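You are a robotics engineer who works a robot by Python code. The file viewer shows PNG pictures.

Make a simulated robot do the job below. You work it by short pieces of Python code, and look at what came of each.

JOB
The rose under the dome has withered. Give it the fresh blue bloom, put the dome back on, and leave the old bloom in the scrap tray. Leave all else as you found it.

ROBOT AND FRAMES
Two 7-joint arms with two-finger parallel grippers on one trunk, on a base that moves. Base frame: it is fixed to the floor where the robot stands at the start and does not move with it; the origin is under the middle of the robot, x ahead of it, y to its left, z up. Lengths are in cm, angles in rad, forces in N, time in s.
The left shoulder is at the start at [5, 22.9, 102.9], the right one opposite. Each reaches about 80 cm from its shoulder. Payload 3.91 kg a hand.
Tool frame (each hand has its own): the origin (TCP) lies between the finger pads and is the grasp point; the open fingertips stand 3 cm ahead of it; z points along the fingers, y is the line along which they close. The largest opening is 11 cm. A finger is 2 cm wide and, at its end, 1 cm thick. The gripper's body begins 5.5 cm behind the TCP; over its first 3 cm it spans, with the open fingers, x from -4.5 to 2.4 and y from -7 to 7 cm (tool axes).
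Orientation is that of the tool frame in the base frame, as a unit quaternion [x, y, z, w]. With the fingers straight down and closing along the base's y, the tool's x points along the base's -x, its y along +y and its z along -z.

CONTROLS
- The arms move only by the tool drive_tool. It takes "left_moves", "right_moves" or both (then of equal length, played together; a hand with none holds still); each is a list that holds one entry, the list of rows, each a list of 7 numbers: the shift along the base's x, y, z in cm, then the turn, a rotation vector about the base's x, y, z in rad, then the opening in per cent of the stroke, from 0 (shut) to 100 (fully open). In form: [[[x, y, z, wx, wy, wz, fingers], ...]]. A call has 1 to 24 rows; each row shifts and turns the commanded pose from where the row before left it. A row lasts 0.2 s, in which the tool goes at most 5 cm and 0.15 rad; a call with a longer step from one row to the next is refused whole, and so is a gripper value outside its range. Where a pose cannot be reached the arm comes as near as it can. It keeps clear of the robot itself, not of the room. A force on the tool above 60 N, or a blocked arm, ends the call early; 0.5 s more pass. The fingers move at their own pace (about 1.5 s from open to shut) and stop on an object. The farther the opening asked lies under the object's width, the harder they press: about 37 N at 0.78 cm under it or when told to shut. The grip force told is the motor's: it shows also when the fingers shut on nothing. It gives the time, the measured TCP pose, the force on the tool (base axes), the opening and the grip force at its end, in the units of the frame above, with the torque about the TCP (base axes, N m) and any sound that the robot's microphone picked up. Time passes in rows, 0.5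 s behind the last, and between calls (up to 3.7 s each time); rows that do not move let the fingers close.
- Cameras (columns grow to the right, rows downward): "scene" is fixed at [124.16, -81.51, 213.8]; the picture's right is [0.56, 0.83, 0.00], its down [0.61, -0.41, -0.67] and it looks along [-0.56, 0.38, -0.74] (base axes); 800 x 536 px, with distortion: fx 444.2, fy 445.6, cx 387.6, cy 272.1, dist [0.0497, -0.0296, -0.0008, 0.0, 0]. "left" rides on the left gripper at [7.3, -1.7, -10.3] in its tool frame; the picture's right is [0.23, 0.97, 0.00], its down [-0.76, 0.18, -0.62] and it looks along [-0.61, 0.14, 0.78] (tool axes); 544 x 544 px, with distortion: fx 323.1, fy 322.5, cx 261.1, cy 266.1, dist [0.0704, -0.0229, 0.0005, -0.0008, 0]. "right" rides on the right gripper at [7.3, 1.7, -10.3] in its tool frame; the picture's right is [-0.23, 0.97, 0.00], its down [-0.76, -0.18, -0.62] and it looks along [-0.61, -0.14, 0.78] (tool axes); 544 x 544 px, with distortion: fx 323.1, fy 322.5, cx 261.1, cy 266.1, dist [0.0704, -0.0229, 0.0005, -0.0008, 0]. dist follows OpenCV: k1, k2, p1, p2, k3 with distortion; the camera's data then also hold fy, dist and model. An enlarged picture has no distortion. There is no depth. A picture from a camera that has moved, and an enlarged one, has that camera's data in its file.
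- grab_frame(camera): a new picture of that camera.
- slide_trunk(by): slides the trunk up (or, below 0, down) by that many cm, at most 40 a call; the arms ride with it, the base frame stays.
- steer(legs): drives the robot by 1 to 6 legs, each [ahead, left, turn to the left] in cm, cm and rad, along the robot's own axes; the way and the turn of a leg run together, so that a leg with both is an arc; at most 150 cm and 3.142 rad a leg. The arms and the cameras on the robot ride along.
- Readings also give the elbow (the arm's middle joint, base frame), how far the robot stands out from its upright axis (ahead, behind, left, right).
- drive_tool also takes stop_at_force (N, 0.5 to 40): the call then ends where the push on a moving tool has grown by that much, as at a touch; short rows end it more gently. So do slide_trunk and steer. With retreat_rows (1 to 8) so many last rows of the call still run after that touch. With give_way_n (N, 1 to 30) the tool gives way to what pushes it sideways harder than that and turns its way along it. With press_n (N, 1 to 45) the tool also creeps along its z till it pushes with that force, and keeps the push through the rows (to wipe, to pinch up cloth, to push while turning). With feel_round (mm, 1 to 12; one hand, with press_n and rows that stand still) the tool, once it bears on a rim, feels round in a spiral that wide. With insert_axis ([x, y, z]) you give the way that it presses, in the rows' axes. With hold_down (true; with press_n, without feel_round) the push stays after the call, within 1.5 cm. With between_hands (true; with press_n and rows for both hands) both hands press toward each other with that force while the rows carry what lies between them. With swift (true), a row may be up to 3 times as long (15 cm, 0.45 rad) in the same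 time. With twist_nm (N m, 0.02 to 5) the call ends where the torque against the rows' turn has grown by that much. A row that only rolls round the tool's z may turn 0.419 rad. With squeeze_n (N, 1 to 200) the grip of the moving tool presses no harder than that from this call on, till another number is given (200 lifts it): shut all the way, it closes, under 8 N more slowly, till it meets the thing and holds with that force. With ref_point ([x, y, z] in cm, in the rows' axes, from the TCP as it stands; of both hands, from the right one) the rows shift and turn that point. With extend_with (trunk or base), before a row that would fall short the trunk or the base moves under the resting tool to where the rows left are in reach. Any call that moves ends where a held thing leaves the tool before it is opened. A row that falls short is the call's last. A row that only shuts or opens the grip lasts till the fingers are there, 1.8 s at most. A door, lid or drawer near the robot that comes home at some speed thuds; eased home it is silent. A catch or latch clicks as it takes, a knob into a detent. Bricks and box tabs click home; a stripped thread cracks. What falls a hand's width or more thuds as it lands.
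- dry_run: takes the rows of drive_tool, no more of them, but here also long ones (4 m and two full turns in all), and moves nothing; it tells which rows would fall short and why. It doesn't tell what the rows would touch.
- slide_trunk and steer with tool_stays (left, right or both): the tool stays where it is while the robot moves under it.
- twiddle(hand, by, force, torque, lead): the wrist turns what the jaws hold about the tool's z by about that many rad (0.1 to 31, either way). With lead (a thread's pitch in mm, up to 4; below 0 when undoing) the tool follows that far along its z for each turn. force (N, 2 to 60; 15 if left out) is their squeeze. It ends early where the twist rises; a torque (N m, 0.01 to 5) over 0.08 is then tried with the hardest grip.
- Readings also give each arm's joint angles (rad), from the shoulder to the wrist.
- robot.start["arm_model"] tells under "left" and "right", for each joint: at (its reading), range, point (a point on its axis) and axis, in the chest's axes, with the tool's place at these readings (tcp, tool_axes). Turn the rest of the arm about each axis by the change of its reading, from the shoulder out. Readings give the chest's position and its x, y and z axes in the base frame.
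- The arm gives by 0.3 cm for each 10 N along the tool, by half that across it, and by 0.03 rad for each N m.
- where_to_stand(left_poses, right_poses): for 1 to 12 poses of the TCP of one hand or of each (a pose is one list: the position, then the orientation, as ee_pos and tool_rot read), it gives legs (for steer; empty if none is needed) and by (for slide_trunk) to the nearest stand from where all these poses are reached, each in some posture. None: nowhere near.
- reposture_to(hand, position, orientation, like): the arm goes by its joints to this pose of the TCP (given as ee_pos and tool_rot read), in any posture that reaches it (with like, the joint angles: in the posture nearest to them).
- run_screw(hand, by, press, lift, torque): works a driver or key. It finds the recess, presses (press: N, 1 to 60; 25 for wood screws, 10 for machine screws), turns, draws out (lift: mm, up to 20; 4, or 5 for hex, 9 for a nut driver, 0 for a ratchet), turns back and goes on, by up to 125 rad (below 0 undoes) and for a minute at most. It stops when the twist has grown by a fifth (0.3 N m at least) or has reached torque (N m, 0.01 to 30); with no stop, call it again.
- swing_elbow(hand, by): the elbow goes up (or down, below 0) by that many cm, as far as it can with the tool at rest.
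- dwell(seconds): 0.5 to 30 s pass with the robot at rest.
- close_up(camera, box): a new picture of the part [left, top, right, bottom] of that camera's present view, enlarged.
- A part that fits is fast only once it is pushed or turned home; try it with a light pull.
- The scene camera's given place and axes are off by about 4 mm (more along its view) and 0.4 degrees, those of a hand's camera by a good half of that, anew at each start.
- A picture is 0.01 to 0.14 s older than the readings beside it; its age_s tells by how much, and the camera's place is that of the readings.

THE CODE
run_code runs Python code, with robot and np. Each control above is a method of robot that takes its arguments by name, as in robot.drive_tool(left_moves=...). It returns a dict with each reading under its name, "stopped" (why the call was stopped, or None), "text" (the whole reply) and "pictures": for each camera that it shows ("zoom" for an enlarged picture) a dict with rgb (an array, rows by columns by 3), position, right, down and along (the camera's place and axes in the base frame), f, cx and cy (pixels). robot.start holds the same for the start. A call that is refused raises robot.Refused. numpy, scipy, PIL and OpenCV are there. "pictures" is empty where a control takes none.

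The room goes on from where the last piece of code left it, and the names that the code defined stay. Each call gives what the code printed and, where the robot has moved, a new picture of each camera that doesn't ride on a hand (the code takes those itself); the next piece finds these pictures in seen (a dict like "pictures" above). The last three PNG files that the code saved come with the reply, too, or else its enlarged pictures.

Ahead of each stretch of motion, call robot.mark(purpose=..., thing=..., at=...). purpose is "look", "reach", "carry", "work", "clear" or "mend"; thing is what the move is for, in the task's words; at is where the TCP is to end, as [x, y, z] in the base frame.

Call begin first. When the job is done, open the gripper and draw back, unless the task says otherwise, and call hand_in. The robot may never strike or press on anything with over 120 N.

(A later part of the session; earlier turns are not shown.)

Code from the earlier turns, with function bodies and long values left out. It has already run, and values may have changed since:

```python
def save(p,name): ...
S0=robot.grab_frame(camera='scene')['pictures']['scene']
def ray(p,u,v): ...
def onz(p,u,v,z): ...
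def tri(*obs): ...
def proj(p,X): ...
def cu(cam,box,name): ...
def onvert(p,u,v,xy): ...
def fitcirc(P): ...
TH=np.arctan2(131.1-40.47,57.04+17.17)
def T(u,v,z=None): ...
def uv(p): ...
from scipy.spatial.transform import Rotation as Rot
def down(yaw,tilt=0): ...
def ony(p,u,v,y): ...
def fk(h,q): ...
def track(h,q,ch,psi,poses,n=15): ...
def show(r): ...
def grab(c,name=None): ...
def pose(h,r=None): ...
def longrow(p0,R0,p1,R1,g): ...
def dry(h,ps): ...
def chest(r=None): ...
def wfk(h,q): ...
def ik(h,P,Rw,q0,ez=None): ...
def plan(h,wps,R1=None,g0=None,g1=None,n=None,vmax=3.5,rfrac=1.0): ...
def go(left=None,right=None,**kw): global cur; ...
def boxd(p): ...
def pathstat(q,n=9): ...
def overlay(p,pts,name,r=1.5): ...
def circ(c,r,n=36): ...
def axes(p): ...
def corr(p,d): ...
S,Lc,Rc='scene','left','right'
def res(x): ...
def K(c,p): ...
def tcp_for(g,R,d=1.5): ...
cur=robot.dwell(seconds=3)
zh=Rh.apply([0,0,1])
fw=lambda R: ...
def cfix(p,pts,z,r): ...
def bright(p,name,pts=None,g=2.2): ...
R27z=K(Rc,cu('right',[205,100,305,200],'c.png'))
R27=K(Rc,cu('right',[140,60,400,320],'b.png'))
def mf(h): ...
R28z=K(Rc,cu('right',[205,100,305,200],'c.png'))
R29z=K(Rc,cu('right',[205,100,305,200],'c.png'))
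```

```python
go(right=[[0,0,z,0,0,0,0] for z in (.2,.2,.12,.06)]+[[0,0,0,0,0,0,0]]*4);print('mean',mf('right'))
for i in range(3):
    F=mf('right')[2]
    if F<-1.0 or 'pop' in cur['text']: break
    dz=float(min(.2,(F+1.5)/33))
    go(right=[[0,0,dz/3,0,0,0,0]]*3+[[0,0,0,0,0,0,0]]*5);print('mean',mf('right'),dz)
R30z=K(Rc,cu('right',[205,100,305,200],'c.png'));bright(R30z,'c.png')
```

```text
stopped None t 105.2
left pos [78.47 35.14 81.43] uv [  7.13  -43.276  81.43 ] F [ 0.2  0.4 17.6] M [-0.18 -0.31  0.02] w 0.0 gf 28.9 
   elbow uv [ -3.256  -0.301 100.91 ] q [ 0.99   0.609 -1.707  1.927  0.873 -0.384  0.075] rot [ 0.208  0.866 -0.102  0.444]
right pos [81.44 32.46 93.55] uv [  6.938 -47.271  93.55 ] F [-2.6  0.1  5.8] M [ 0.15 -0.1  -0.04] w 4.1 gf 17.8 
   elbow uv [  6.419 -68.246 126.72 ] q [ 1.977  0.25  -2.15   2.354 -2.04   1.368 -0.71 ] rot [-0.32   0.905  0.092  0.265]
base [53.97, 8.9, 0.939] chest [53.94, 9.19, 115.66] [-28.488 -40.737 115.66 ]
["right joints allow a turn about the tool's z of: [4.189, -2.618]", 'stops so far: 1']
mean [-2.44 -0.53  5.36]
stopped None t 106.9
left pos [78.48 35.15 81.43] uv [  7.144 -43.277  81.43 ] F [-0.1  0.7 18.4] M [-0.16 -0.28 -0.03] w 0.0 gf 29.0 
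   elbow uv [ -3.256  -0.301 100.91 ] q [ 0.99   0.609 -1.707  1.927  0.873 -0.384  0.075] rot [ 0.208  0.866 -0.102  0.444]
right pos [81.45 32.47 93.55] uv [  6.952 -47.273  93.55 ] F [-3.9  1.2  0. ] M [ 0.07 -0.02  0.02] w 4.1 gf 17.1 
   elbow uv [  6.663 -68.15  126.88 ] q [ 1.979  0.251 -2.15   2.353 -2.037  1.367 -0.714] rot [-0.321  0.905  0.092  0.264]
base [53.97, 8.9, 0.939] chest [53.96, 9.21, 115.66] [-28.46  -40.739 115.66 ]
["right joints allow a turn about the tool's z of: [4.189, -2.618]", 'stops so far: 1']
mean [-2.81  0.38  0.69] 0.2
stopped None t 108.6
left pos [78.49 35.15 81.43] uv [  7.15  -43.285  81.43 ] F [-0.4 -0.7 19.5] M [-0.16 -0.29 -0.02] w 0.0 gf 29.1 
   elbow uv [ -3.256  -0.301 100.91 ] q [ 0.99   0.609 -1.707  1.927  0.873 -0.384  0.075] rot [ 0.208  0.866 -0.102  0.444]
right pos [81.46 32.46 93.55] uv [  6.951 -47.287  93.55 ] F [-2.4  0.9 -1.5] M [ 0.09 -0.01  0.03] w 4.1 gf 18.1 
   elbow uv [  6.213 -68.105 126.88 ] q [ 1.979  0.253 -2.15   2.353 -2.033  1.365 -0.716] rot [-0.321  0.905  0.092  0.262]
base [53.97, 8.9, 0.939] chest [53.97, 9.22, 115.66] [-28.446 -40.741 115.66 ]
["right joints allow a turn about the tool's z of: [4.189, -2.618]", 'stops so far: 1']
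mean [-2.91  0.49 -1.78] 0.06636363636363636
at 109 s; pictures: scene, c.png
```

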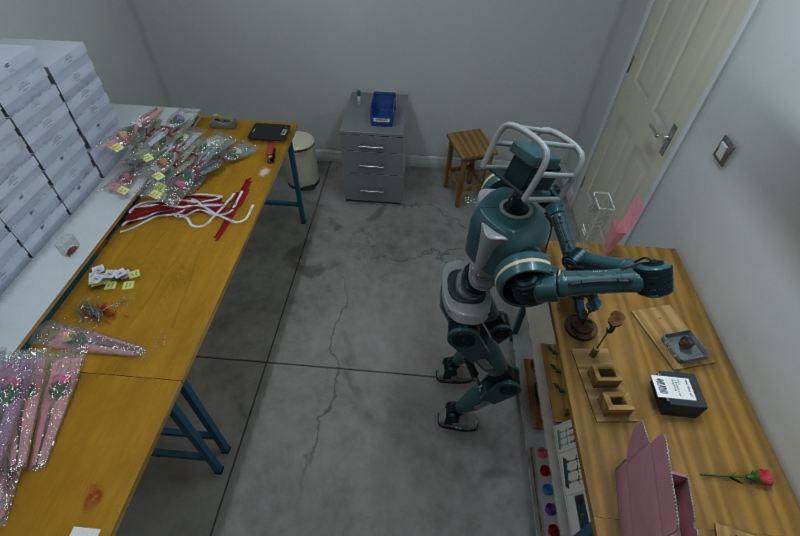

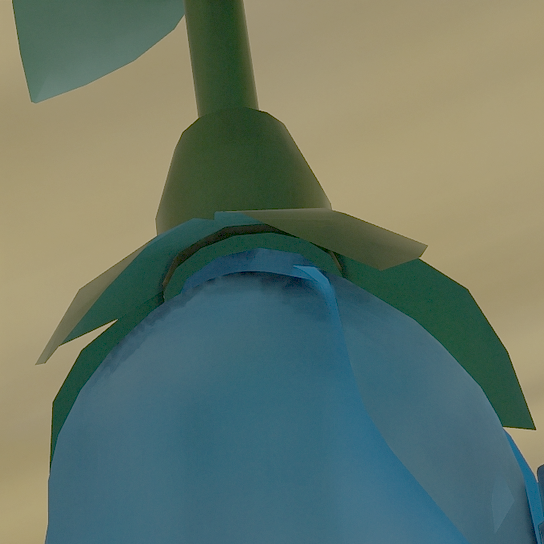

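```python
p,R=pose('right');pl,Rl=pose('left')
rend=T(5,-51,108);lend=T(1,-24,96)
robot.mark(purpose='clear',thing='fresh blue bloom',at=[float(x) for x in rend])
go(right=[[-.04,.01,-.08,0,0,0,0],[0,0,0,0,0,0,62]])
if 'pop' not in cur['text']:
    rr=plan('right',[p+[0,0,7]-1.5*fw(R),rend],down(TH,.35),n=14)
    lr=plan('left',[pl+[0,0,1.2]-1.0*zh,pl+[0,0,2]-8*zh,lend],down(TH-.7,.35),n=14)
    # no turning until the fingers are out from under the leaves
    W=np.array(lr)[:,3:6].sum(0);e=np.diff((lambda t:3*t**2-2*t**3)(np.linspace(0,1,11)))
    for i,r_ in enumerate(lr): r_[3:6]=[0.,0.,0.] if i<4 else [float(x) for x in W*e[i-4]]
    t=robot.dry_run(left_moves=[lr],right_moves=[rr])['text'];print(t,np.linalg.norm(np.array(lr)[:,3:6],axis=1).max())
    if 'every row' in t: go(left=lr,right=rr)
S25=K(S,cu('scene',[550,270,730,390],'c.png'))
R31=K(Rc,grab('right','r.png'));L13=K(Lc,grab('left','l.png'))
```

```text
stopped None t 109.5
left pos [78.52 35.15 81.42] uv [  7.169 -43.308  81.42 ] F [ 0.  -0.5 18.1] M [-0.2  -0.31  0.01] w 0.0 gf 29.3 
   elbow uv [ -3.256  -0.301 100.91 ] q [ 0.99   0.609 -1.707  1.927  0.873 -0.384  0.075] rot [ 0.208  0.866 -0.102  0.444]
right pos [81.48 32.5  93.5 ] uv [  6.994 -47.277  93.5  ] F [ 0.2  0.6 -0.7] M [-0.01 -0.02  0.03] w 6.82 gf 0.1 
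   elbow uv [  6.559 -68.054 126.91 ] q [ 1.979  0.255 -2.149  2.347 -2.026  1.36  -0.726] rot [-0.323  0.906  0.089  0.259]
base [53.97, 8.9, 0.939] chest [53.99, 9.21, 115.66] [-28.441 -40.763 115.66 ]
["right joints allow a turn about the tool's z of: [4.189, -2.618]", 'stops so far: 1']
left hand would fall short: row 11, 12, 13 (row 11: joint 4 at its end (1 is at the shoulder); short by 1.6 cm and 0.087 rad; the last pose is in reach with the trunk moved by 10.0 cm; with extend_with the robot looks for a place from which the rows are in reach) 0.129895734566784
at 110 s; pictures: scene, c.png, r.png, l.png
```

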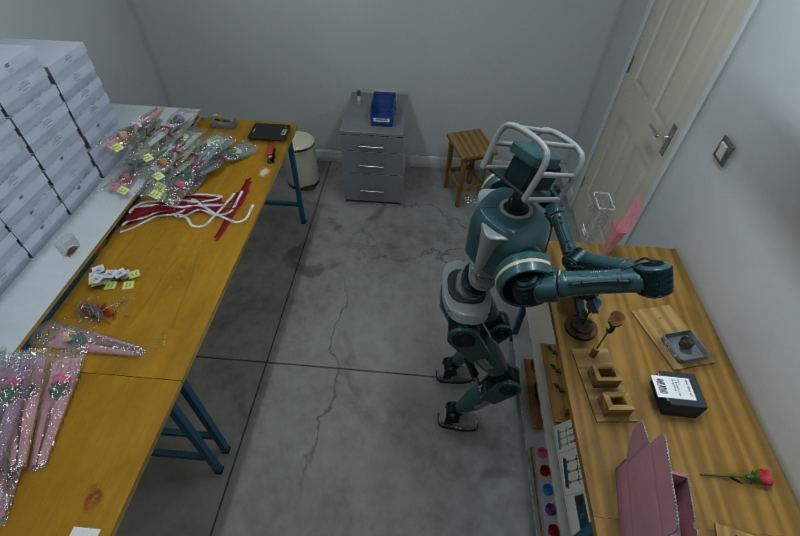

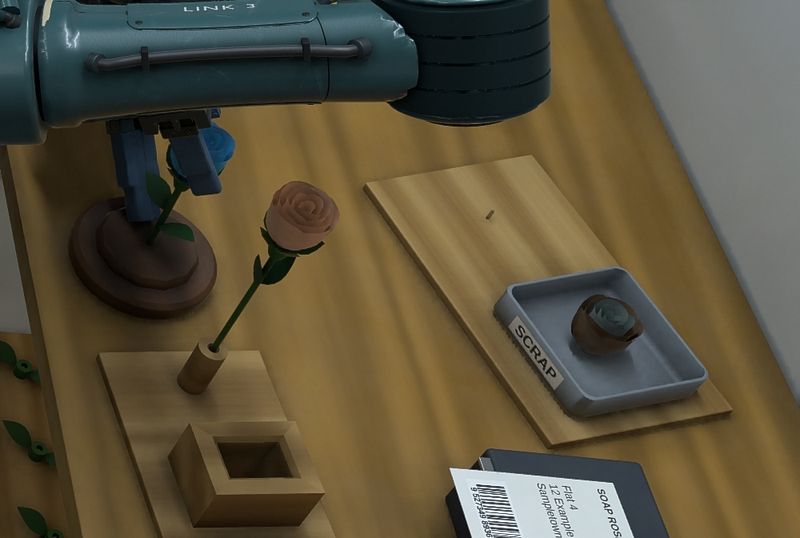

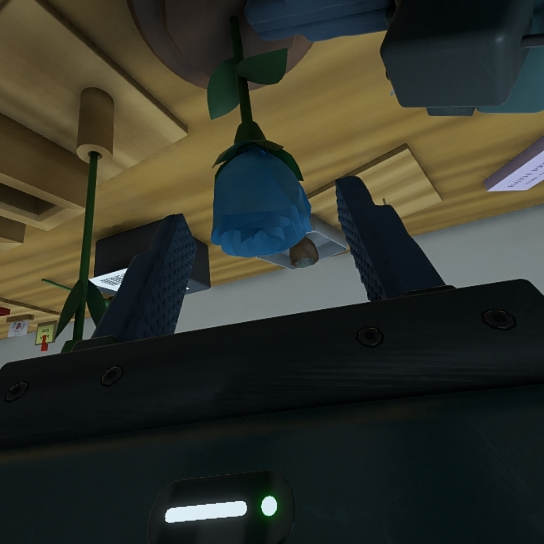

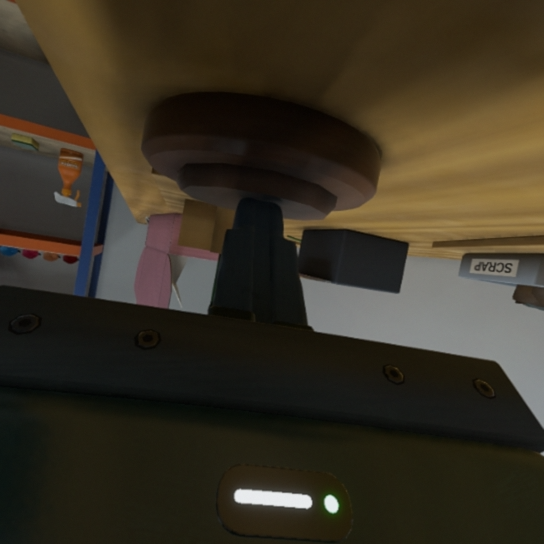

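```python
lend=T(4,-31,89)
lr=plan('left',[pl+[0,0,1.4]-1.0*zh,pl+[0,0,1.5]-7*zh,lend],down(TH-.8,.4),n=14)
W=np.array(lr)[:,3:6].sum(0)
for i,r_ in enumerate(lr): r_[3:6]=[0.,0.,0.] if i<4 else [float(x) for x in W*e[i-4]]
t=robot.dry_run(left_moves=[lr],right_moves=[rr])['text'];print(t,np.linalg.norm(np.array(lr)[:,3:6],axis=1).max())
if 'every row' in t: go(left=lr,right=rr)
Sc=K(S,S0)
for n,u,v,z in [('wall L a',410,165,0),('wall L b',440,168,0),('corner',561,173,0),('door wall',578,235,0),('cab FL',346,201,0),('cab FR',402,204,0),('stool foot',456.5,206,0),('stool foot2',446,187,0),('left table',303,223,0),('left table2',218,473,0)]:
    print(n,uv(onz(Sc,u,v,z)))
Sd=K(S,cu('scene',[440,165,500,215],'a.png'))
L14=K(Lc,grab('left','l.png'))
```

```text
every row is in reach 0.11437687757656194
stopped None t 112.8
left pos [66.92 40.41 87.93] uv [  3.89 -31.    87.93] F [-0.4 -0.2  0.3] M [-0.03  0.   -0.04] w 0.0 gf 28.7 
   elbow uv [ -4.021   4.152 106.21 ] q [ 1.157  0.778 -1.566  2.356  0.911 -1.3    0.759] rot [-0.044  0.982  0.006  0.183]
right pos [ 83.22  28.69 108.22] uv [  5.149 -51.037 108.22 ] F [-0.3 -0.1  0.1] M [-0.02  0.01  0.  ] w 6.82 gf 0.1 
   elbow uv [ -1.943 -80.354 132.02 ] q [ 2.286  0.686 -1.833  2.395 -1.4    1.368 -1.429] rot [-0.419  0.891  0.077  0.16 ]
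base [53.97, 8.9, 0.939] chest [54.07, 9.34, 115.76] [-28.29  -40.742 115.76 ]
["left joints allow a turn about the tool's z of: [4.538, -3.142]", "right joints allow a turn about the tool's z of: [4.712, -1.571]", 'stops so far: 1']
wall L a [-66.36  166.015   0.   ]
wall L b [-41.354 164.24    0.   ]
corner [ 56.56  166.609   0.   ]
door wall [56.55 92.32  0.  ]
cab FL [-111.842  113.454    0.   ]
cab FR [-69.046 114.327   0.   ]
stool foot [-27.947 116.122  -0.   ]
stool foot2 [-36.1   138.895   0.   ]
left table [-138.67    85.201   -0.   ]
left table2 [-137.773  -88.095    0.   ]
at 113 s; pictures: scene, a.png, l.png
```

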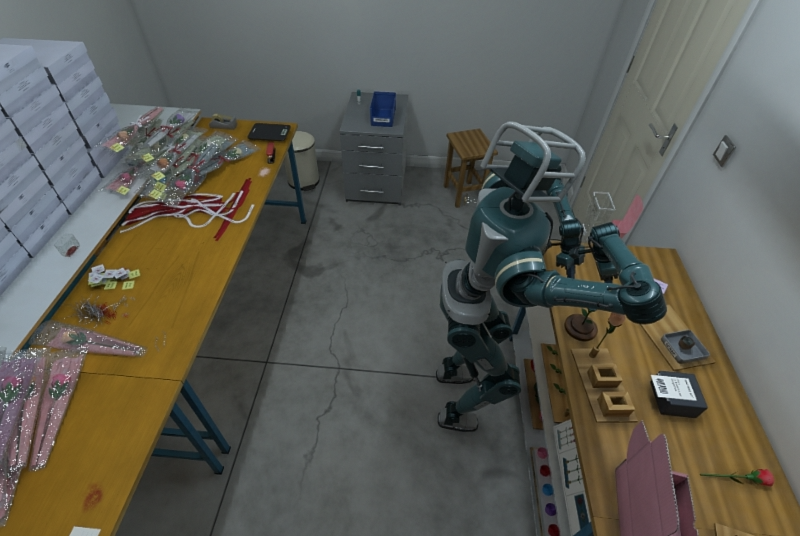

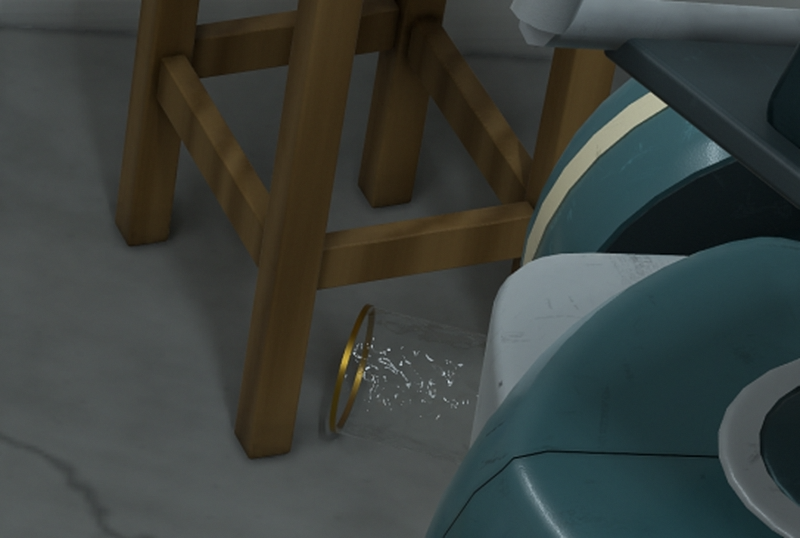

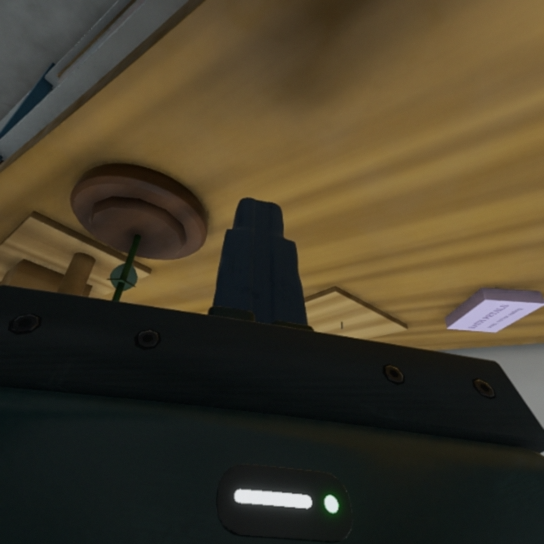

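```python
rc=onz(Sd,352.5,369,4.45);a1=onz(Sd,357.5,370,4.3);a2=onz(Sd,466,393.5,4.3)
print('ring',uv(rc),'axis',(uv(a2)-uv(a1))/np.linalg.norm(a2-a1))
feet={'FL':[(235,433),(248,458),(291,453)],'BL':[(115,222),(128,245),(167,240)],'BR':[(359,185),(373,207),(411,203)]}
for k_,v_ in feet.items(): print(k_,[uv(onz(Sd,*x,0))[:2] for x in v_])
c1=onz(Sd,291,453,0)
print('rung',onvert(Sd,318,289,c1[:2]),onvert(Sd,322,250,c1[:2]))
Se=K(S,cu('scene',[420,115,520,215],'b.png'))
c0=onz(Sd,248,458,0)
print('seat under',onvert(Se,362,246,c0[:2]))
for x in [(272,98),(356,229),(550,200),(452,73)]: print(uv(onz(Se,*x,46)))
```

```text
ring [-21.728 118.962   4.45 ] axis [ 0.971 -0.24   0.   ]
FL [array([-29.361, 116.662]), array([-28.467, 113.998]), array([-25.48 , 114.858])]
BL [array([-38.072, 140.294]), array([-37.087, 137.605]), array([-34.255, 138.505])]
BR [array([-20.136, 146.723]), array([-19.162, 144.107]), array([-16.359, 144.892])]
rung (array([-64.482, 110.149,  14.149]), np.float64(0.07998754113890613)) (array([-64.583, 110.05 ,  17.36 ]), np.float64(0.060572570558508794))
seat under (array([-65.741, 107.263,  40.531]), np.float64(0.036617330567602774))
[-40.562 138.968  46.   ]
[-29.934 109.229  46.   ]
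[ -5.655 118.267  46.   ]
[-16.65 147.89  46.  ]
at 113 s; pictures: b.png
```

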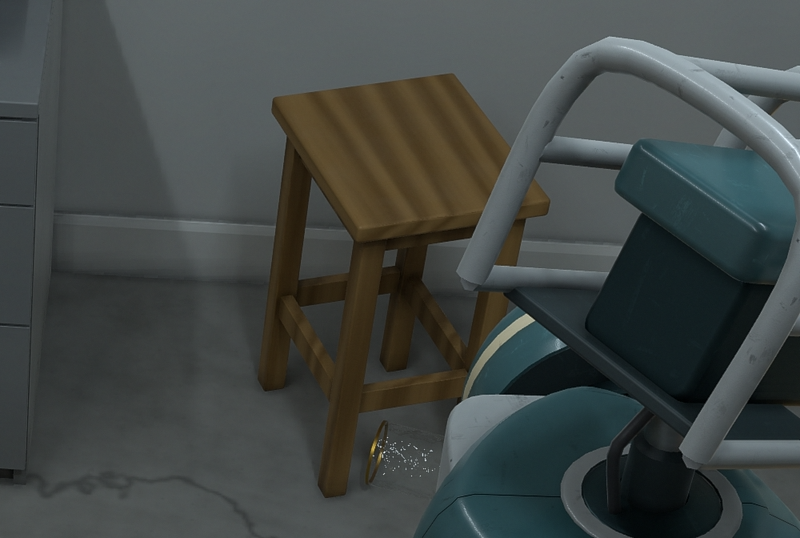

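```python
def legs_to(pts):
    x,y,h=cur['robot x, y, heading'];P0=np.array([x,y]);out=[]
    for u,v,hh in pts:
        P=T(u,v);th=hh-h
        Pl=Rot.from_euler('z',-h-th/2).apply([*(P-P0),0])[:2]/np.sinc(th/2/np.pi)
        out.append([float(Pl[0]),float(Pl[1]),float(th)]);P0=P;h=hh
    return out
robot.mark(purpose='mend',thing='dome',at=[float(x) for x in T(-2.8,114.3,5)])
lg=legs_to([(-40,-26,.939),(-40,30,.939)]);print(lg)
cur=robot.steer(legs=lg);show(cur)
Sd2=K(S,cu('scene',[450,175,510,220],'a.png'))
S26=K(S,cu('scene',[555,280,635,350],'c.png'))
```

```text
[[-10.478171224571474, 15.53530591011862, 0.0], [3.0402906336279187, 55.91740903209905, 0.0]]
stopped None t 119.7
left pos [ 5.67 76.13 88.04] uv [-7.277 39.019 88.04 ] F [-0.8 -0.5 -0.1] M [ 0.04  0.01 -0.02] w 0.0 gf 29.4 
   elbow uv [-15.294  73.892 106.48 ] q [ 1.157  0.78  -1.566  2.356  0.911 -1.3    0.759] rot [-0.042  0.982  0.006  0.183]
right pos [ 21.84  64.32 108.13] uv [ -6.17   19.026 108.13 ] F [-0.6  0.  -0.1] M [ 0.02  0.   -0.02] w 6.82 gf 0.0 
   elbow uv [-12.713 -10.203 131.76 ] q [ 2.285  0.684 -1.833  2.396 -1.4    1.368 -1.429] rot [-0.418  0.891  0.076  0.16 ]
base [-7.4, 45.1, 0.938] chest [-7.01, 45.02, 115.72] [-39.38   29.121 115.72 ]
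['stops so far: 1']
at 120 s; pictures: scene, a.png, c.png
```

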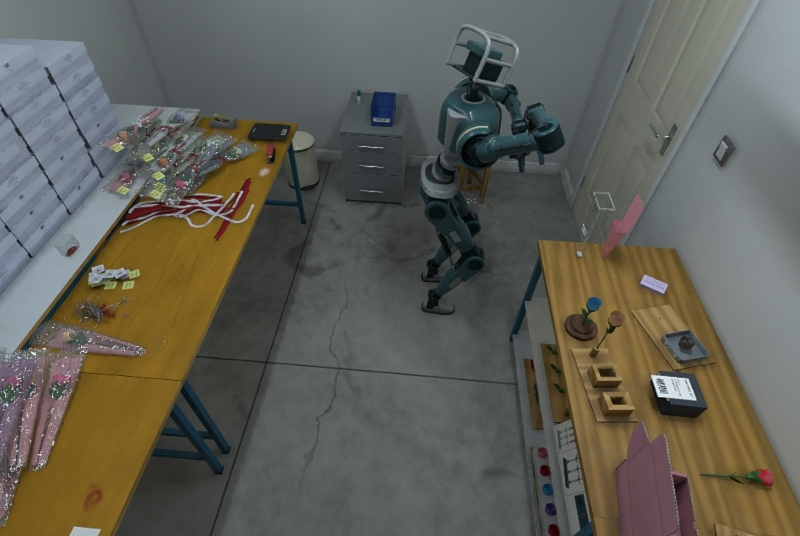

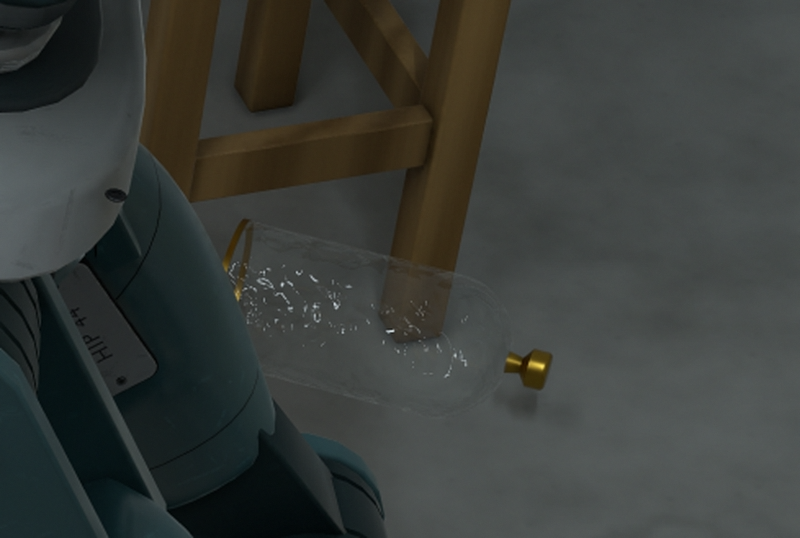

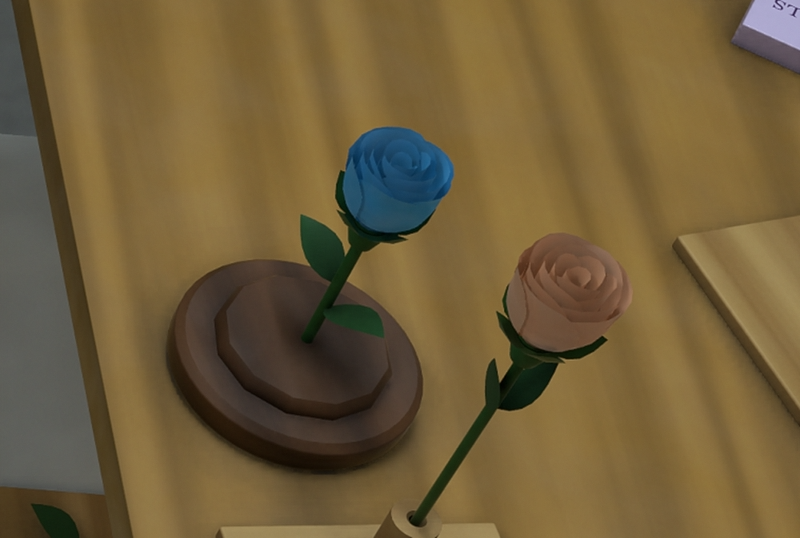

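```python
kn=onz(Sd2,538,369,4.2);ax=(kn-rc);ax[2]=0;print(np.linalg.norm(ax));ax/=np.linalg.norm(ax);print('knob',uv(kn),'ax yaw rel',np.arctan2(ax[1],ax[0])-TH,'foot',uv(onz(Sd2,395,342,0)),uv(onz(Sd2,440,336,0)))
AY=np.arctan2(ax[1],ax[0]);lat=np.array([-ax[1],ax[0],0])
def floorR(tilt,roll=0):   # camera on the knob side; tilt leans the wrist toward the knob
    return Rot.from_rotvec(ax*roll)*Rot.from_rotvec(lat*tilt)*down(AY+np.pi)
psi2=TH-.15;ch2=T(-1.5,70,78.2)
Rk=floorR(0,0.2);Rg=floorR(.35,0)
print(Rk.apply([0,0,1]),lat)
gp=rc+ax*(11+13);gp[2]=5
up=Rot.from_rotvec(-lat*np.pi/2)
seq=[(T(25,105,35),down(TH-2.2,0)),(kn+ax*6+[0,0,14],Rk),(kn+[0,0,.7],Rk),(kn+ax*13+[0,0,.7],Rk),(gp+[0,0,10],Rg),(gp,Rg),(T(18,108,30),Rot.from_rotvec(-lat*.5)*Rg),(T(42,95,55),up*Rg)]
out=track('left',cur['left_joint angles'],ch2,psi2,seq,6)
for o in out: print(o[0],round(o[1],2),o[2],o[3])
Rp=Rot.from_euler('z',-.5)*up*Rg;print(Rp.apply([0,0,1]),Rp.apply([1,0,0]))
for o in track('left',out[-1][0],T(-36,-42,116),TH,[(T(7.9,-47.4,107),Rp),(T(7.9,-47.4,89.5),Rp)],6): print(o[0],round(o[1],2),o[2],o[3])
```

```text
19.734558524397087
knob [ -2.767 113.49    4.2  ] ax yaw rel -0.2809136461690209 foot [-10.601 120.599  -0.   ] [ -7.733 121.503   0.   ]
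[-0.113  0.164 -0.98 ] [-0.568  0.823  0.   ]
[ 0.991  1.533 -1.987  2.134  0.862 -0.798 -1.144] 0.0 [ 13.536 122.144  75.872] [ 24.999 104.994  54.   ]
[ 0.341  1.064 -2.272  1.631 -0.335 -0.786 -1.077] 0.0 [ 15.012 117.321  62.324] [  1.956 108.197  36.824]
[-0.038  0.583 -2.155  0.717 -0.576 -0.496 -0.615] 0.01 [  7.105 107.707  51.464] [ -3.808 109.854  23.532]
[ 0.292  0.616 -2.289  0.909 -0.145 -0.434 -0.978] 0.0 [ 15.554 107.464  52.764] [  8.675 106.261  23.52 ]
[ 0.571  0.888 -2.566  1.412  0.222 -0.279 -1.352] 0.01 [ 19.862 113.553  60.12 ] [  7.579 110.504  32.848]
[ 0.277  0.541 -2.566  0.731  0.116  0.039 -1.007] 0.05 [ 14.857 105.9    51.651] [  7.498 110.593  22.88 ]
[ 1.125  1.523 -2.526  2.056  0.043 -0.493 -1.699] 0.02 [ 13.137 122.206  75.591] [ 15.259 108.782  48.772]
[ 1.58   1.598 -2.36   2.401 -0.626 -0.772 -1.215] 0.0 [ 12.078 122.485  76.785] [24.852 99.949 61.523]
[ 0.934  0.097 -0.343] [0.341 0.036 0.939]
[ 1.875  0.474 -1.959  2.222  0.235 -0.841 -1.4  ] 0.0 [ -3.652  -6.606 123.799] [ -4.78  -34.835 113.512]
[ 1.386  0.416 -2.085  1.992 -0.339 -0.865 -1.275] 0.0 [ -2.62   -8.155 109.704] [ -4.778 -34.838  96.018]
at 120 s; pictures: none, as the robot has not moved
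```

```python
cur=robot.steer(legs=legs_to([(-1.5,70,psi2)]));show(cur)
if not cur['stopped']:
    prek=kn+ax*7+[0,0,16+37.5]
    lr=plan('left',[T(33,104,76),prek],Rk,n=24,g1=55)
    W=np.array(lr)[:,3:6].sum(0);print(W)
    w8=np.minimum(np.minimum(np.arange(1,25),np.arange(24,0,-1)),3.);w8/=w8.sum()
    for i,r_ in enumerate(lr): r_[3:6]=[float(x) for x in W*w8[i]]
    t=robot.dry_run(left_moves=[lr])['text'];print(t,np.linalg.norm(np.array(lr)[:,3:6],axis=1).max(),np.linalg.norm(np.array(lr)[:,:3],axis=1).max())
    if 'every row' in t and W[2]<0: go(left=lr)
L15=K(Lc,grab('left','l.png'))
```

```text
stopped None t 124.0
left pos [  4.19 127.74  88.09] uv [31.717 72.861 88.09 ] F [0.1 0.3 0.2] M [-0.02  0.   -0.03] w 0.0 gf 29.2 
   elbow uv [ 31.02  108.738 106.45 ] q [ 1.157  0.78  -1.566  2.356  0.913 -1.3    0.759] rot [ 0.057  0.981 -0.012  0.183]
right pos [ 17.69 112.79 108.07] uv [ 28.703  52.945 108.07 ] F [0.1 0.6 0.9] M [-0.01 -0.02  0.01] w 6.82 gf 0.0 
   elbow uv [ 16.15   25.657 131.68 ] q [ 2.285  0.684 -1.833  2.396 -1.4    1.368 -1.429] rot [-0.325  0.929  0.06   0.167]
base [-14.91, 100.03, 0.731] chest [-14.67, 99.89, 115.81] [ -1.779  69.81  115.81 ]
['stops so far: 1']
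[ 0.403  0.361 -2.415]
every row is in reach 0.11247679406795517 4.140518622511785
stopped None t 129.3
left pos [-43.31 130.79  57.59] uv [  3.984 111.545  57.59 ] F [-0.7  0.1  0.6] M [-0.02  0.   -0.01] w 6.1 gf 0.0 
   elbow uv [ 14.407 118.451 101.98 ] q [ 0.337  1.147 -2.204  1.716 -0.311 -0.785 -1.178] rot [ 0.951  0.294 -0.029 -0.095]
right pos [ 17.69 112.84 108.07] uv [ 28.741  52.976 108.07 ] F [ 0.  -1.   0.9] M [0.01 0.03 0.  ] w 6.82 gf 0.1 
   elbow uv [ 16.15   25.657 131.68 ] q [ 2.285  0.684 -1.833  2.396 -1.401  1.368 -1.429] rot [-0.325  0.929  0.06   0.167]
base [-14.91, 100.06, 0.731] chest [-14.67, 99.94, 115.84] [ -1.741  69.841 115.84 ]
["left joints allow a turn about the tool's z of: [1.92, -6.283]", 'stops so far: 1']
at 129 s; pictures: scene, l.png
```

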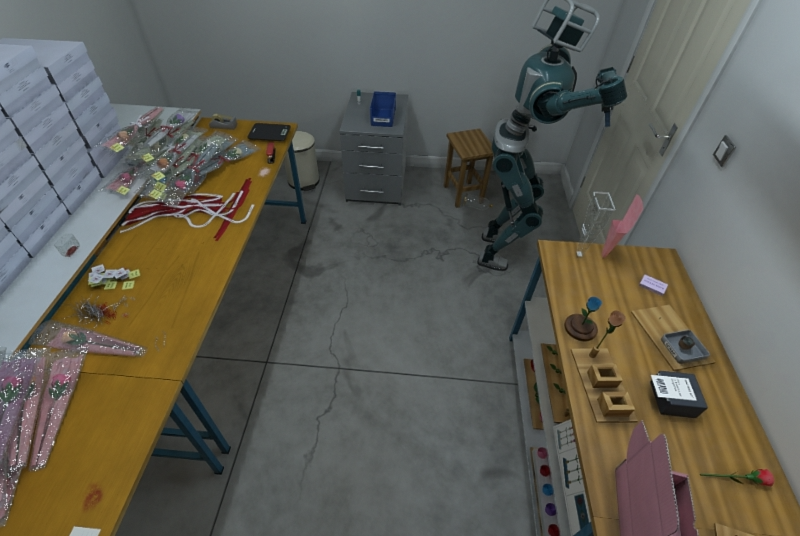

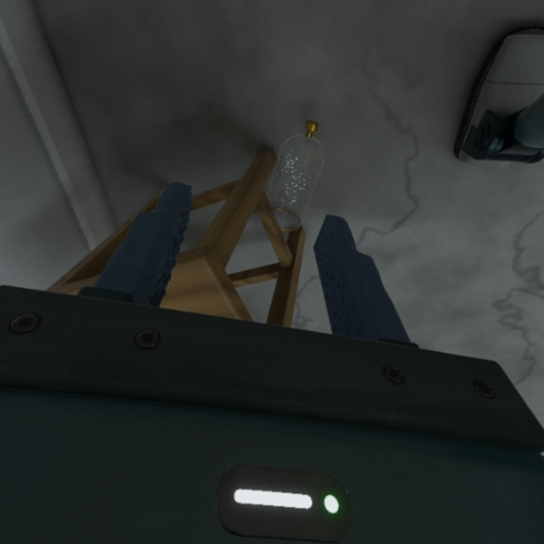

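```python
L15z=K(Lc,cu('left',[190,110,360,280],'a.png'))
print('knob',uv(onz(L15,312,126,4.2)),'ring',uv(onz(L15,284,219,4.4)),'foot',uv(onz(L15,268,147,0)))
sc_=onz(L15,204,256,44);print('seat corner',uv(sc_))
p,R=pose('left')
corners=[p+R.apply([x,y,z]) for x in (-4.5,) for y in (-7.5,0,7.5) for z in (3,-5.5,-12,-19)]
cl=min(np.linalg.norm((c_-sc_)[:2]) for c_ in corners);print('clear',cl,(sc_-p)@ax,(sc_-p)@lat,cur['trunk travel left (down, up)'])
if (sc_-p)@ax<-8:
    cur=robot.slide_trunk(by=-37.5);show(cur);print(cur['stands out'],cur['trunk travel left (down, up)'],cur['chest axes'])
L16=K(Lc,grab('left','l.png'))
```

```text
knob [ -2.92  112.712   4.2  ] ring [-21.822 117.954   4.4  ] foot [ -7.735 121.792   0.   ]
seat corner [ -5.83  120.084  44.   ]
clear 7.32354903869778 -11.795978326188479 5.483414374428793 [-37.8, 12.5]
stopped None t 134.3
left pos [-43.23 130.74  20.2 ] uv [  3.996 111.451  20.2  ] F [-0.8 -0.4 -0.3] M [ 0.    0.   -0.01] w 6.1 gf 0.0 
   elbow uv [ 14.342 118.294  64.4  ] q [ 0.318  1.154 -2.175  1.719 -0.305 -0.782 -1.196] rot [ 0.95   0.295 -0.029 -0.095]
right pos [ 17.66 112.91  70.67] uv [28.776 53.044 70.67 ] F [-0.5 -0.2 -0.3] M [-0.02  0.02 -0.02] w 6.82 gf 0.1 
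   elbow uv [16.316 25.548 94.23 ] q [ 2.285  0.686 -1.831  2.396 -1.401  1.368 -1.429] rot [-0.324  0.929  0.06   0.168]
base [-14.91, 100.06, 0.731] chest [-14.64, 99.94, 78.4] [-1.722 69.818 78.4  ]
['stops so far: 1']
[34.9, 29.5, 57.4, 47.5] [-0.3, 50.0] [[0.7439, 0.6683, 0.0], [-0.6683, 0.7439, 0.0], [0.0, 0.0001, 1.0]]
at 134 s; pictures: scene, a.png, l.png
```

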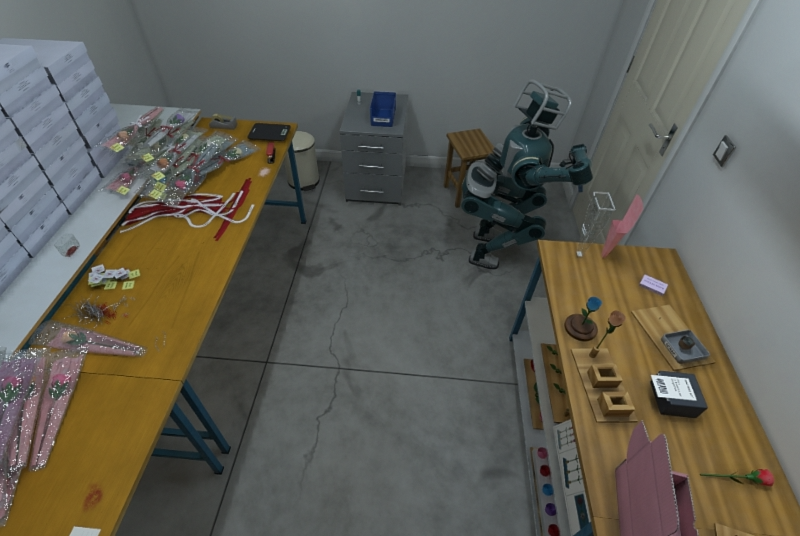

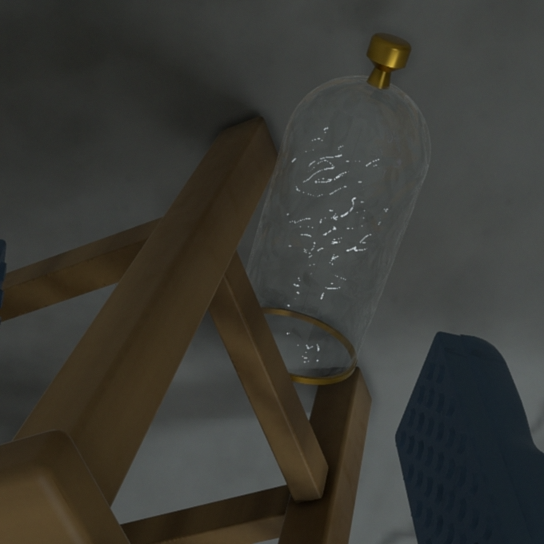

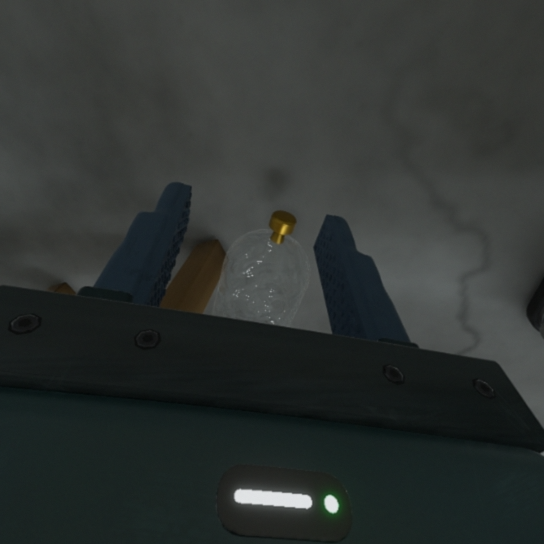

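```python
L16z=K(Lc,cu('left',[220,180,340,300],'a.png'))
X,e=tri((L15z,389,52),(L16,283,222));print(uv(X),e,uv(onz(L16,283,222,4.2)),uv(onz(L15z,389,52,4.2)))
kn=onz(L16,283,222,4.2)*.5+onz(L15z,389,52,4.2)*.5
pk_=kn-0.8*Rk.apply([0,0,1])+0.1*ax
lr=plan('left',[pk_+[0,0,6]+1.0*ax-1.0*lat,pk_],Rk,n=12,g1=50)
t=robot.dry_run(left_moves=[lr])['text'];print(t)
robot.mark(purpose='mend',thing='dome',at=[float(x) for x in pk_])
if 'every row' in t and np.linalg.norm(X-kn)<1.2: go(left=lr)
L17=K(Lc,grab('left','l.png'))
L17z=K(Lc,cu('left',[160,140,360,340],'b.png'))
```

```text
[ -2.94  112.727   4.187] [0.01, 0.01] [ -2.938 112.711   4.2  ] [ -2.934 112.74    4.2  ]
every row is in reach
stopped None t 137.2
left pos [-48.59 126.16   4.91] uv [ -2.944 112.697   4.91 ] F [ 0.7 -0.2 -0.1] M [ 0.02 -0.01  0.  ] w 5.49 gf 0.0 
   elbow uv [  6.066 107.834  51.77 ] q [-0.075  0.595 -2.032  0.726 -0.597 -0.483 -0.702] rot [ 0.95   0.295 -0.029 -0.095]
right pos [ 17.61 112.85  70.58] uv [28.698 53.045 70.58 ] F [ 0.  -0.1  0.6] M [-0.01  0.02 -0.02] w 6.82 gf 0.1 
   elbow uv [16.342 25.375 94.37 ] q [ 2.283  0.686 -1.833  2.398 -1.403  1.368 -1.428] rot [-0.325  0.929  0.06   0.167]
base [-14.91, 100.06, 0.731] chest [-14.64, 99.94, 78.43] [-1.722 69.818 78.43 ]
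["left joints allow a turn about the tool's z of: [2.618, -6.283]", 'stops so far: 1']
at 137 s; pictures: scene, a.png, l.png, b.png
```

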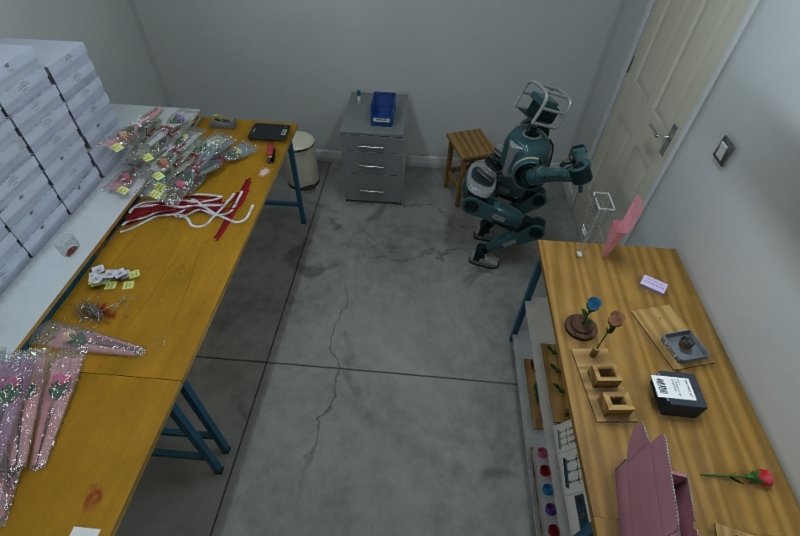

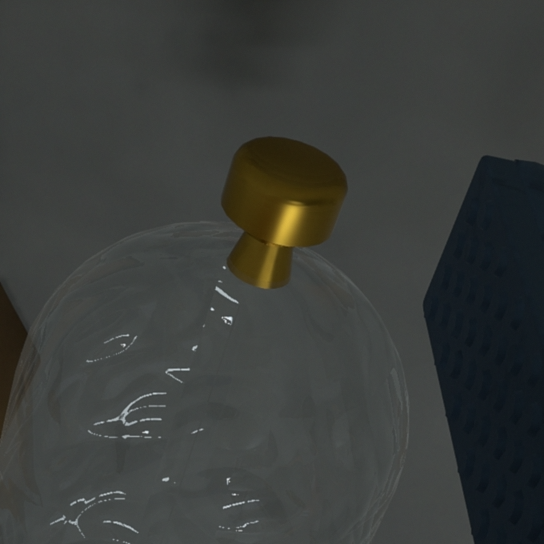

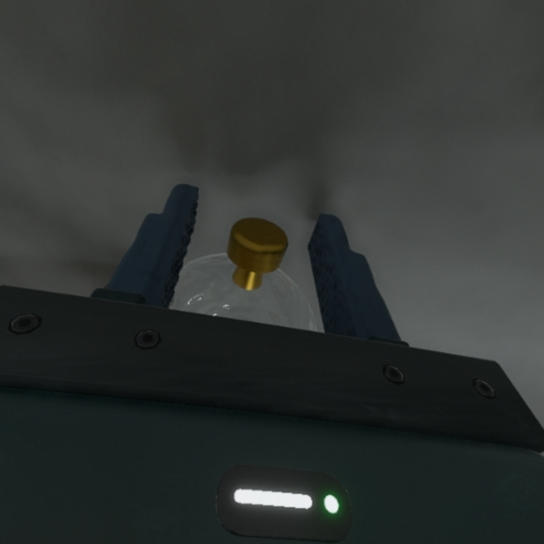

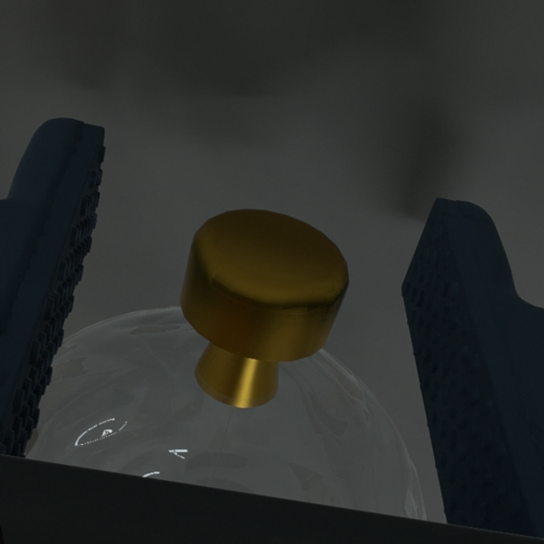

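```python
go(left=[[0,0,0,0,0,0,0]],squeeze_n=12)
p,R=pose('left')
robot.mark(purpose='mend',thing='dome',at=[float(x) for x in p+15*ax-1*lat])
if 2.0<cur['left_grip_width']<2.7:
    go(left=plan('left',[p+15*ax-1.0*lat],n=16))
L18=K(Lc,grab('left','l.png'))
L18z=K(Lc,cu('left',[160,140,360,340],'b.png'))
```

```text
stopped None t 139.7
left pos [-48.48 126.21   4.98] uv [ -2.835 112.643   4.98 ] F [ 0.  -1.2 -0.6] M [-0.01  0.03  0.  ] w 2.34 gf 11.4 
   elbow uv [  6.518 107.739  51.98 ] q [-0.072  0.595 -2.033  0.733 -0.572 -0.489 -0.726] rot [ 0.95   0.295 -0.031 -0.097]
right pos [ 17.61 112.85  70.58] uv [28.698 53.045 70.58 ] F [-0.4 -0.8 -1.1] M [ 0.   -0.02  0.01] w 6.82 gf 0.2 
   elbow uv [16.114 25.654 94.32 ] q [ 2.283  0.686 -1.833  2.398 -1.403  1.368 -1.428] rot [-0.325  0.929  0.06   0.167]
base [-14.91, 100.06, 0.731] chest [-14.64, 99.94, 78.43] [-1.722 69.818 78.43 ]
["left joints allow a turn about the tool's z of: [2.618, -6.283]", 'stops so far: 1']
stopped None t 143.3
left pos [-35.46 133.82   4.95] uv [ 11.301 107.391   4.95 ] F [-0.2  1.1 -0.9] M [-0.01  0.02 -0.01] w 2.34 gf 10.8 
   elbow uv [ 15.199 107.635  52.76 ] q [ 0.283  0.628 -2.145  0.946 -0.01  -0.461 -1.227] rot [ 0.95   0.295 -0.031 -0.097]
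right pos [ 17.61 112.85  70.57] uv [28.698 53.045 70.57 ] F [-0.2  0.5 -0.2] M [ 0.02 -0.01  0.01] w 6.82 gf 0.1 
   elbow uv [16.23  25.465 94.48 ] q [ 2.285  0.686 -1.833  2.396 -1.401  1.368 -1.429] rot [-0.325  0.929  0.06   0.167]
base [-14.91, 100.06, 0.731] chest [-14.64, 99.94, 78.35] [-1.722 69.818 78.35 ]
["left joints allow a turn about the tool's z of: [1.047, -3.665]", 'stops so far: 1']
at 143 s; pictures: scene, l.png, b.png
```

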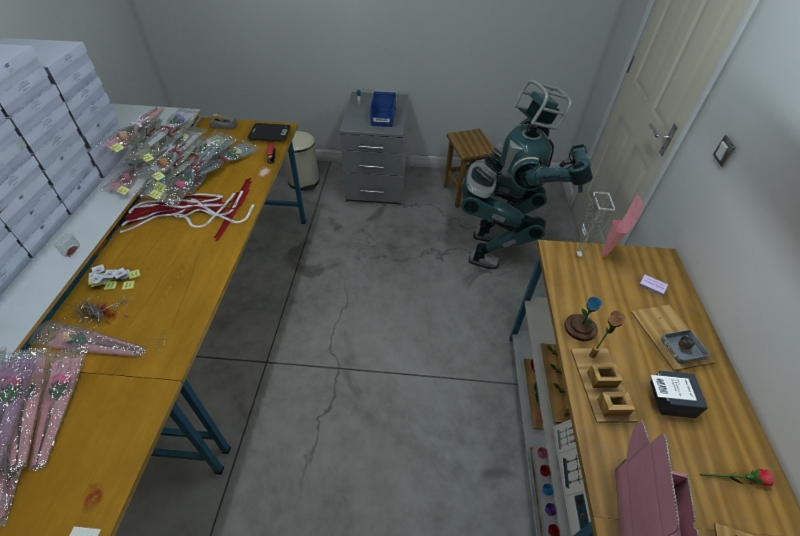

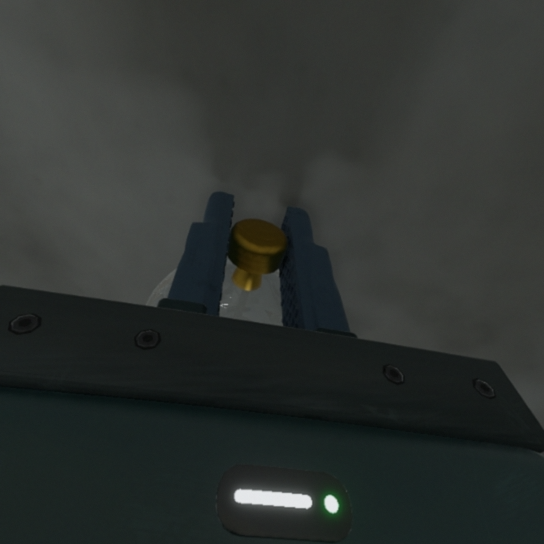

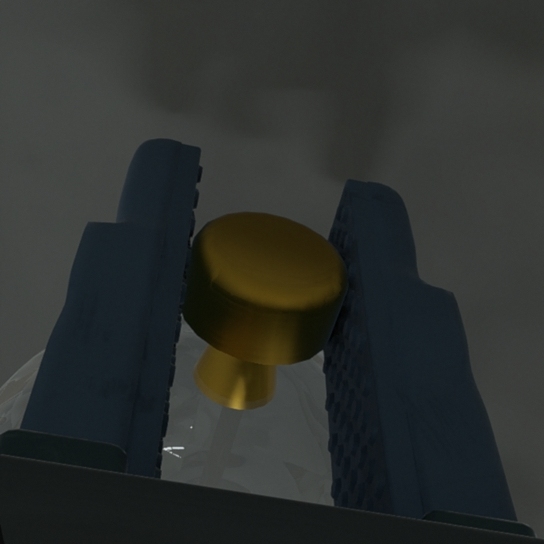

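```python
p,R=pose('left');kn2=onz(L18z,264,287,4.2);print(uv(kn2))
gp=kn2-8.7*ax;gp[2]=4.3
Rg=floorR(.35,0)
pg=gp-0.7*Rg.apply([0,0,1]);preg=pg-8*Rg.apply([0,0,1])
robot.mark(purpose='mend',thing='dome',at=[float(x) for x in pg])
lr=[[0,0,0,0,0,0,45]]+plan('left',[p+[0,0,5],preg],Rg,n=9,g0=45,g1=100)
t=robot.dry_run(left_moves=[lr+[longrow(preg,Rg,pg,Rg,100)]])['text'];print(t)
if 'every row' in t: go(left=lr)
L19=K(Lc,grab('left','l.png'))
overlay(L19,[gp+ax*s_ for s_ in (-2,0,2,4,6,8.7)]+[gp+ax*s_+4.2*(np.cos(a_)*lat+np.sin(a_)*np.array([0,0,1])) for s_ in (0,) for a_ in np.linspace(0,2*np.pi,30)],'a.png')
```

```text
[ 10.951 107.562   4.2  ]
every row is in reach
stopped None t 146.1
left pos [-40.54 130.44  12.45] uv [  5.468 109.18   12.45 ] F [ 0.3 -0.1  0.1] M [-0.03  0.01  0.01] w 10.74 gf 0.1 
   elbow uv [ 17.938 113.381  59.2  ] q [ 0.443  0.897 -2.211  1.319  0.796 -0.363 -2.068] rot [ 0.94   0.295 -0.165  0.051]
right pos [ 17.61 112.85  70.59] uv [28.698 53.045 70.59 ] F [-0.2  0.2 -0.4] M [-0.01 -0.04 -0.01] w 6.82 gf 0.0 
   elbow uv [16.23  25.465 94.48 ] q [ 2.285  0.686 -1.831  2.396 -1.4    1.37  -1.429] rot [-0.325  0.929  0.06   0.167]
base [-14.91, 100.06, 0.731] chest [-14.68, 99.87, 78.24] [-1.801 69.805 78.24 ]
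["left joints allow a turn about the tool's z of: [1.396, -4.363]", 'stops so far: 1']
at 146 s; pictures: scene, l.png, a.png
```

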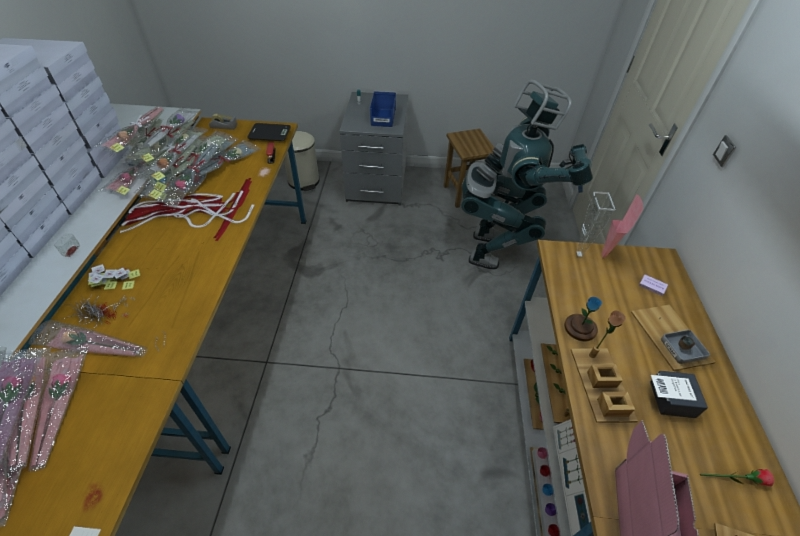

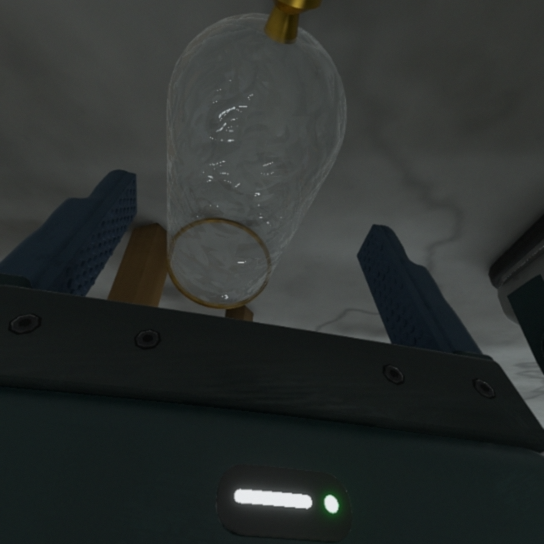

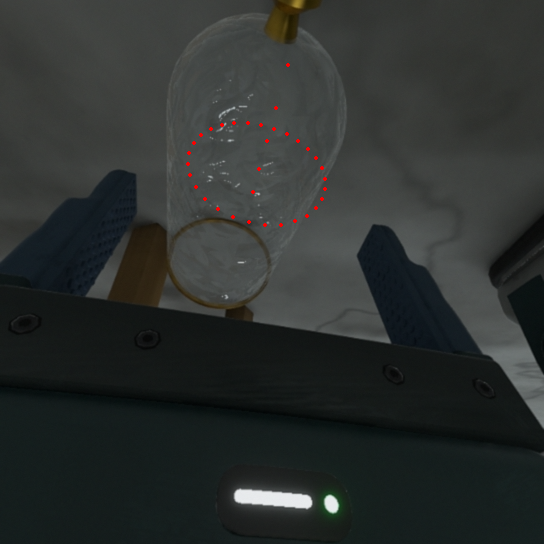

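```python
L20=K(Lc,grab('left','l.png'))
L20z=K(Lc,cu('left',[150,195,290,335],'a.png'));bright(L20z,'a.png')
print(uv(onz(L19,219,263,4.45)),uv(onz(L19,281,33,4.2)),uv(kn2-19.7*ax),uv(kn2-1.9*ax))
```

```text
[ -7.842 114.285   4.45 ] [  9.532 108.605   4.2  ] [ -7.977 113.023   4.2  ] [  9.125 108.088   4.2  ]
at 146 s; pictures: l.png, a.png
```

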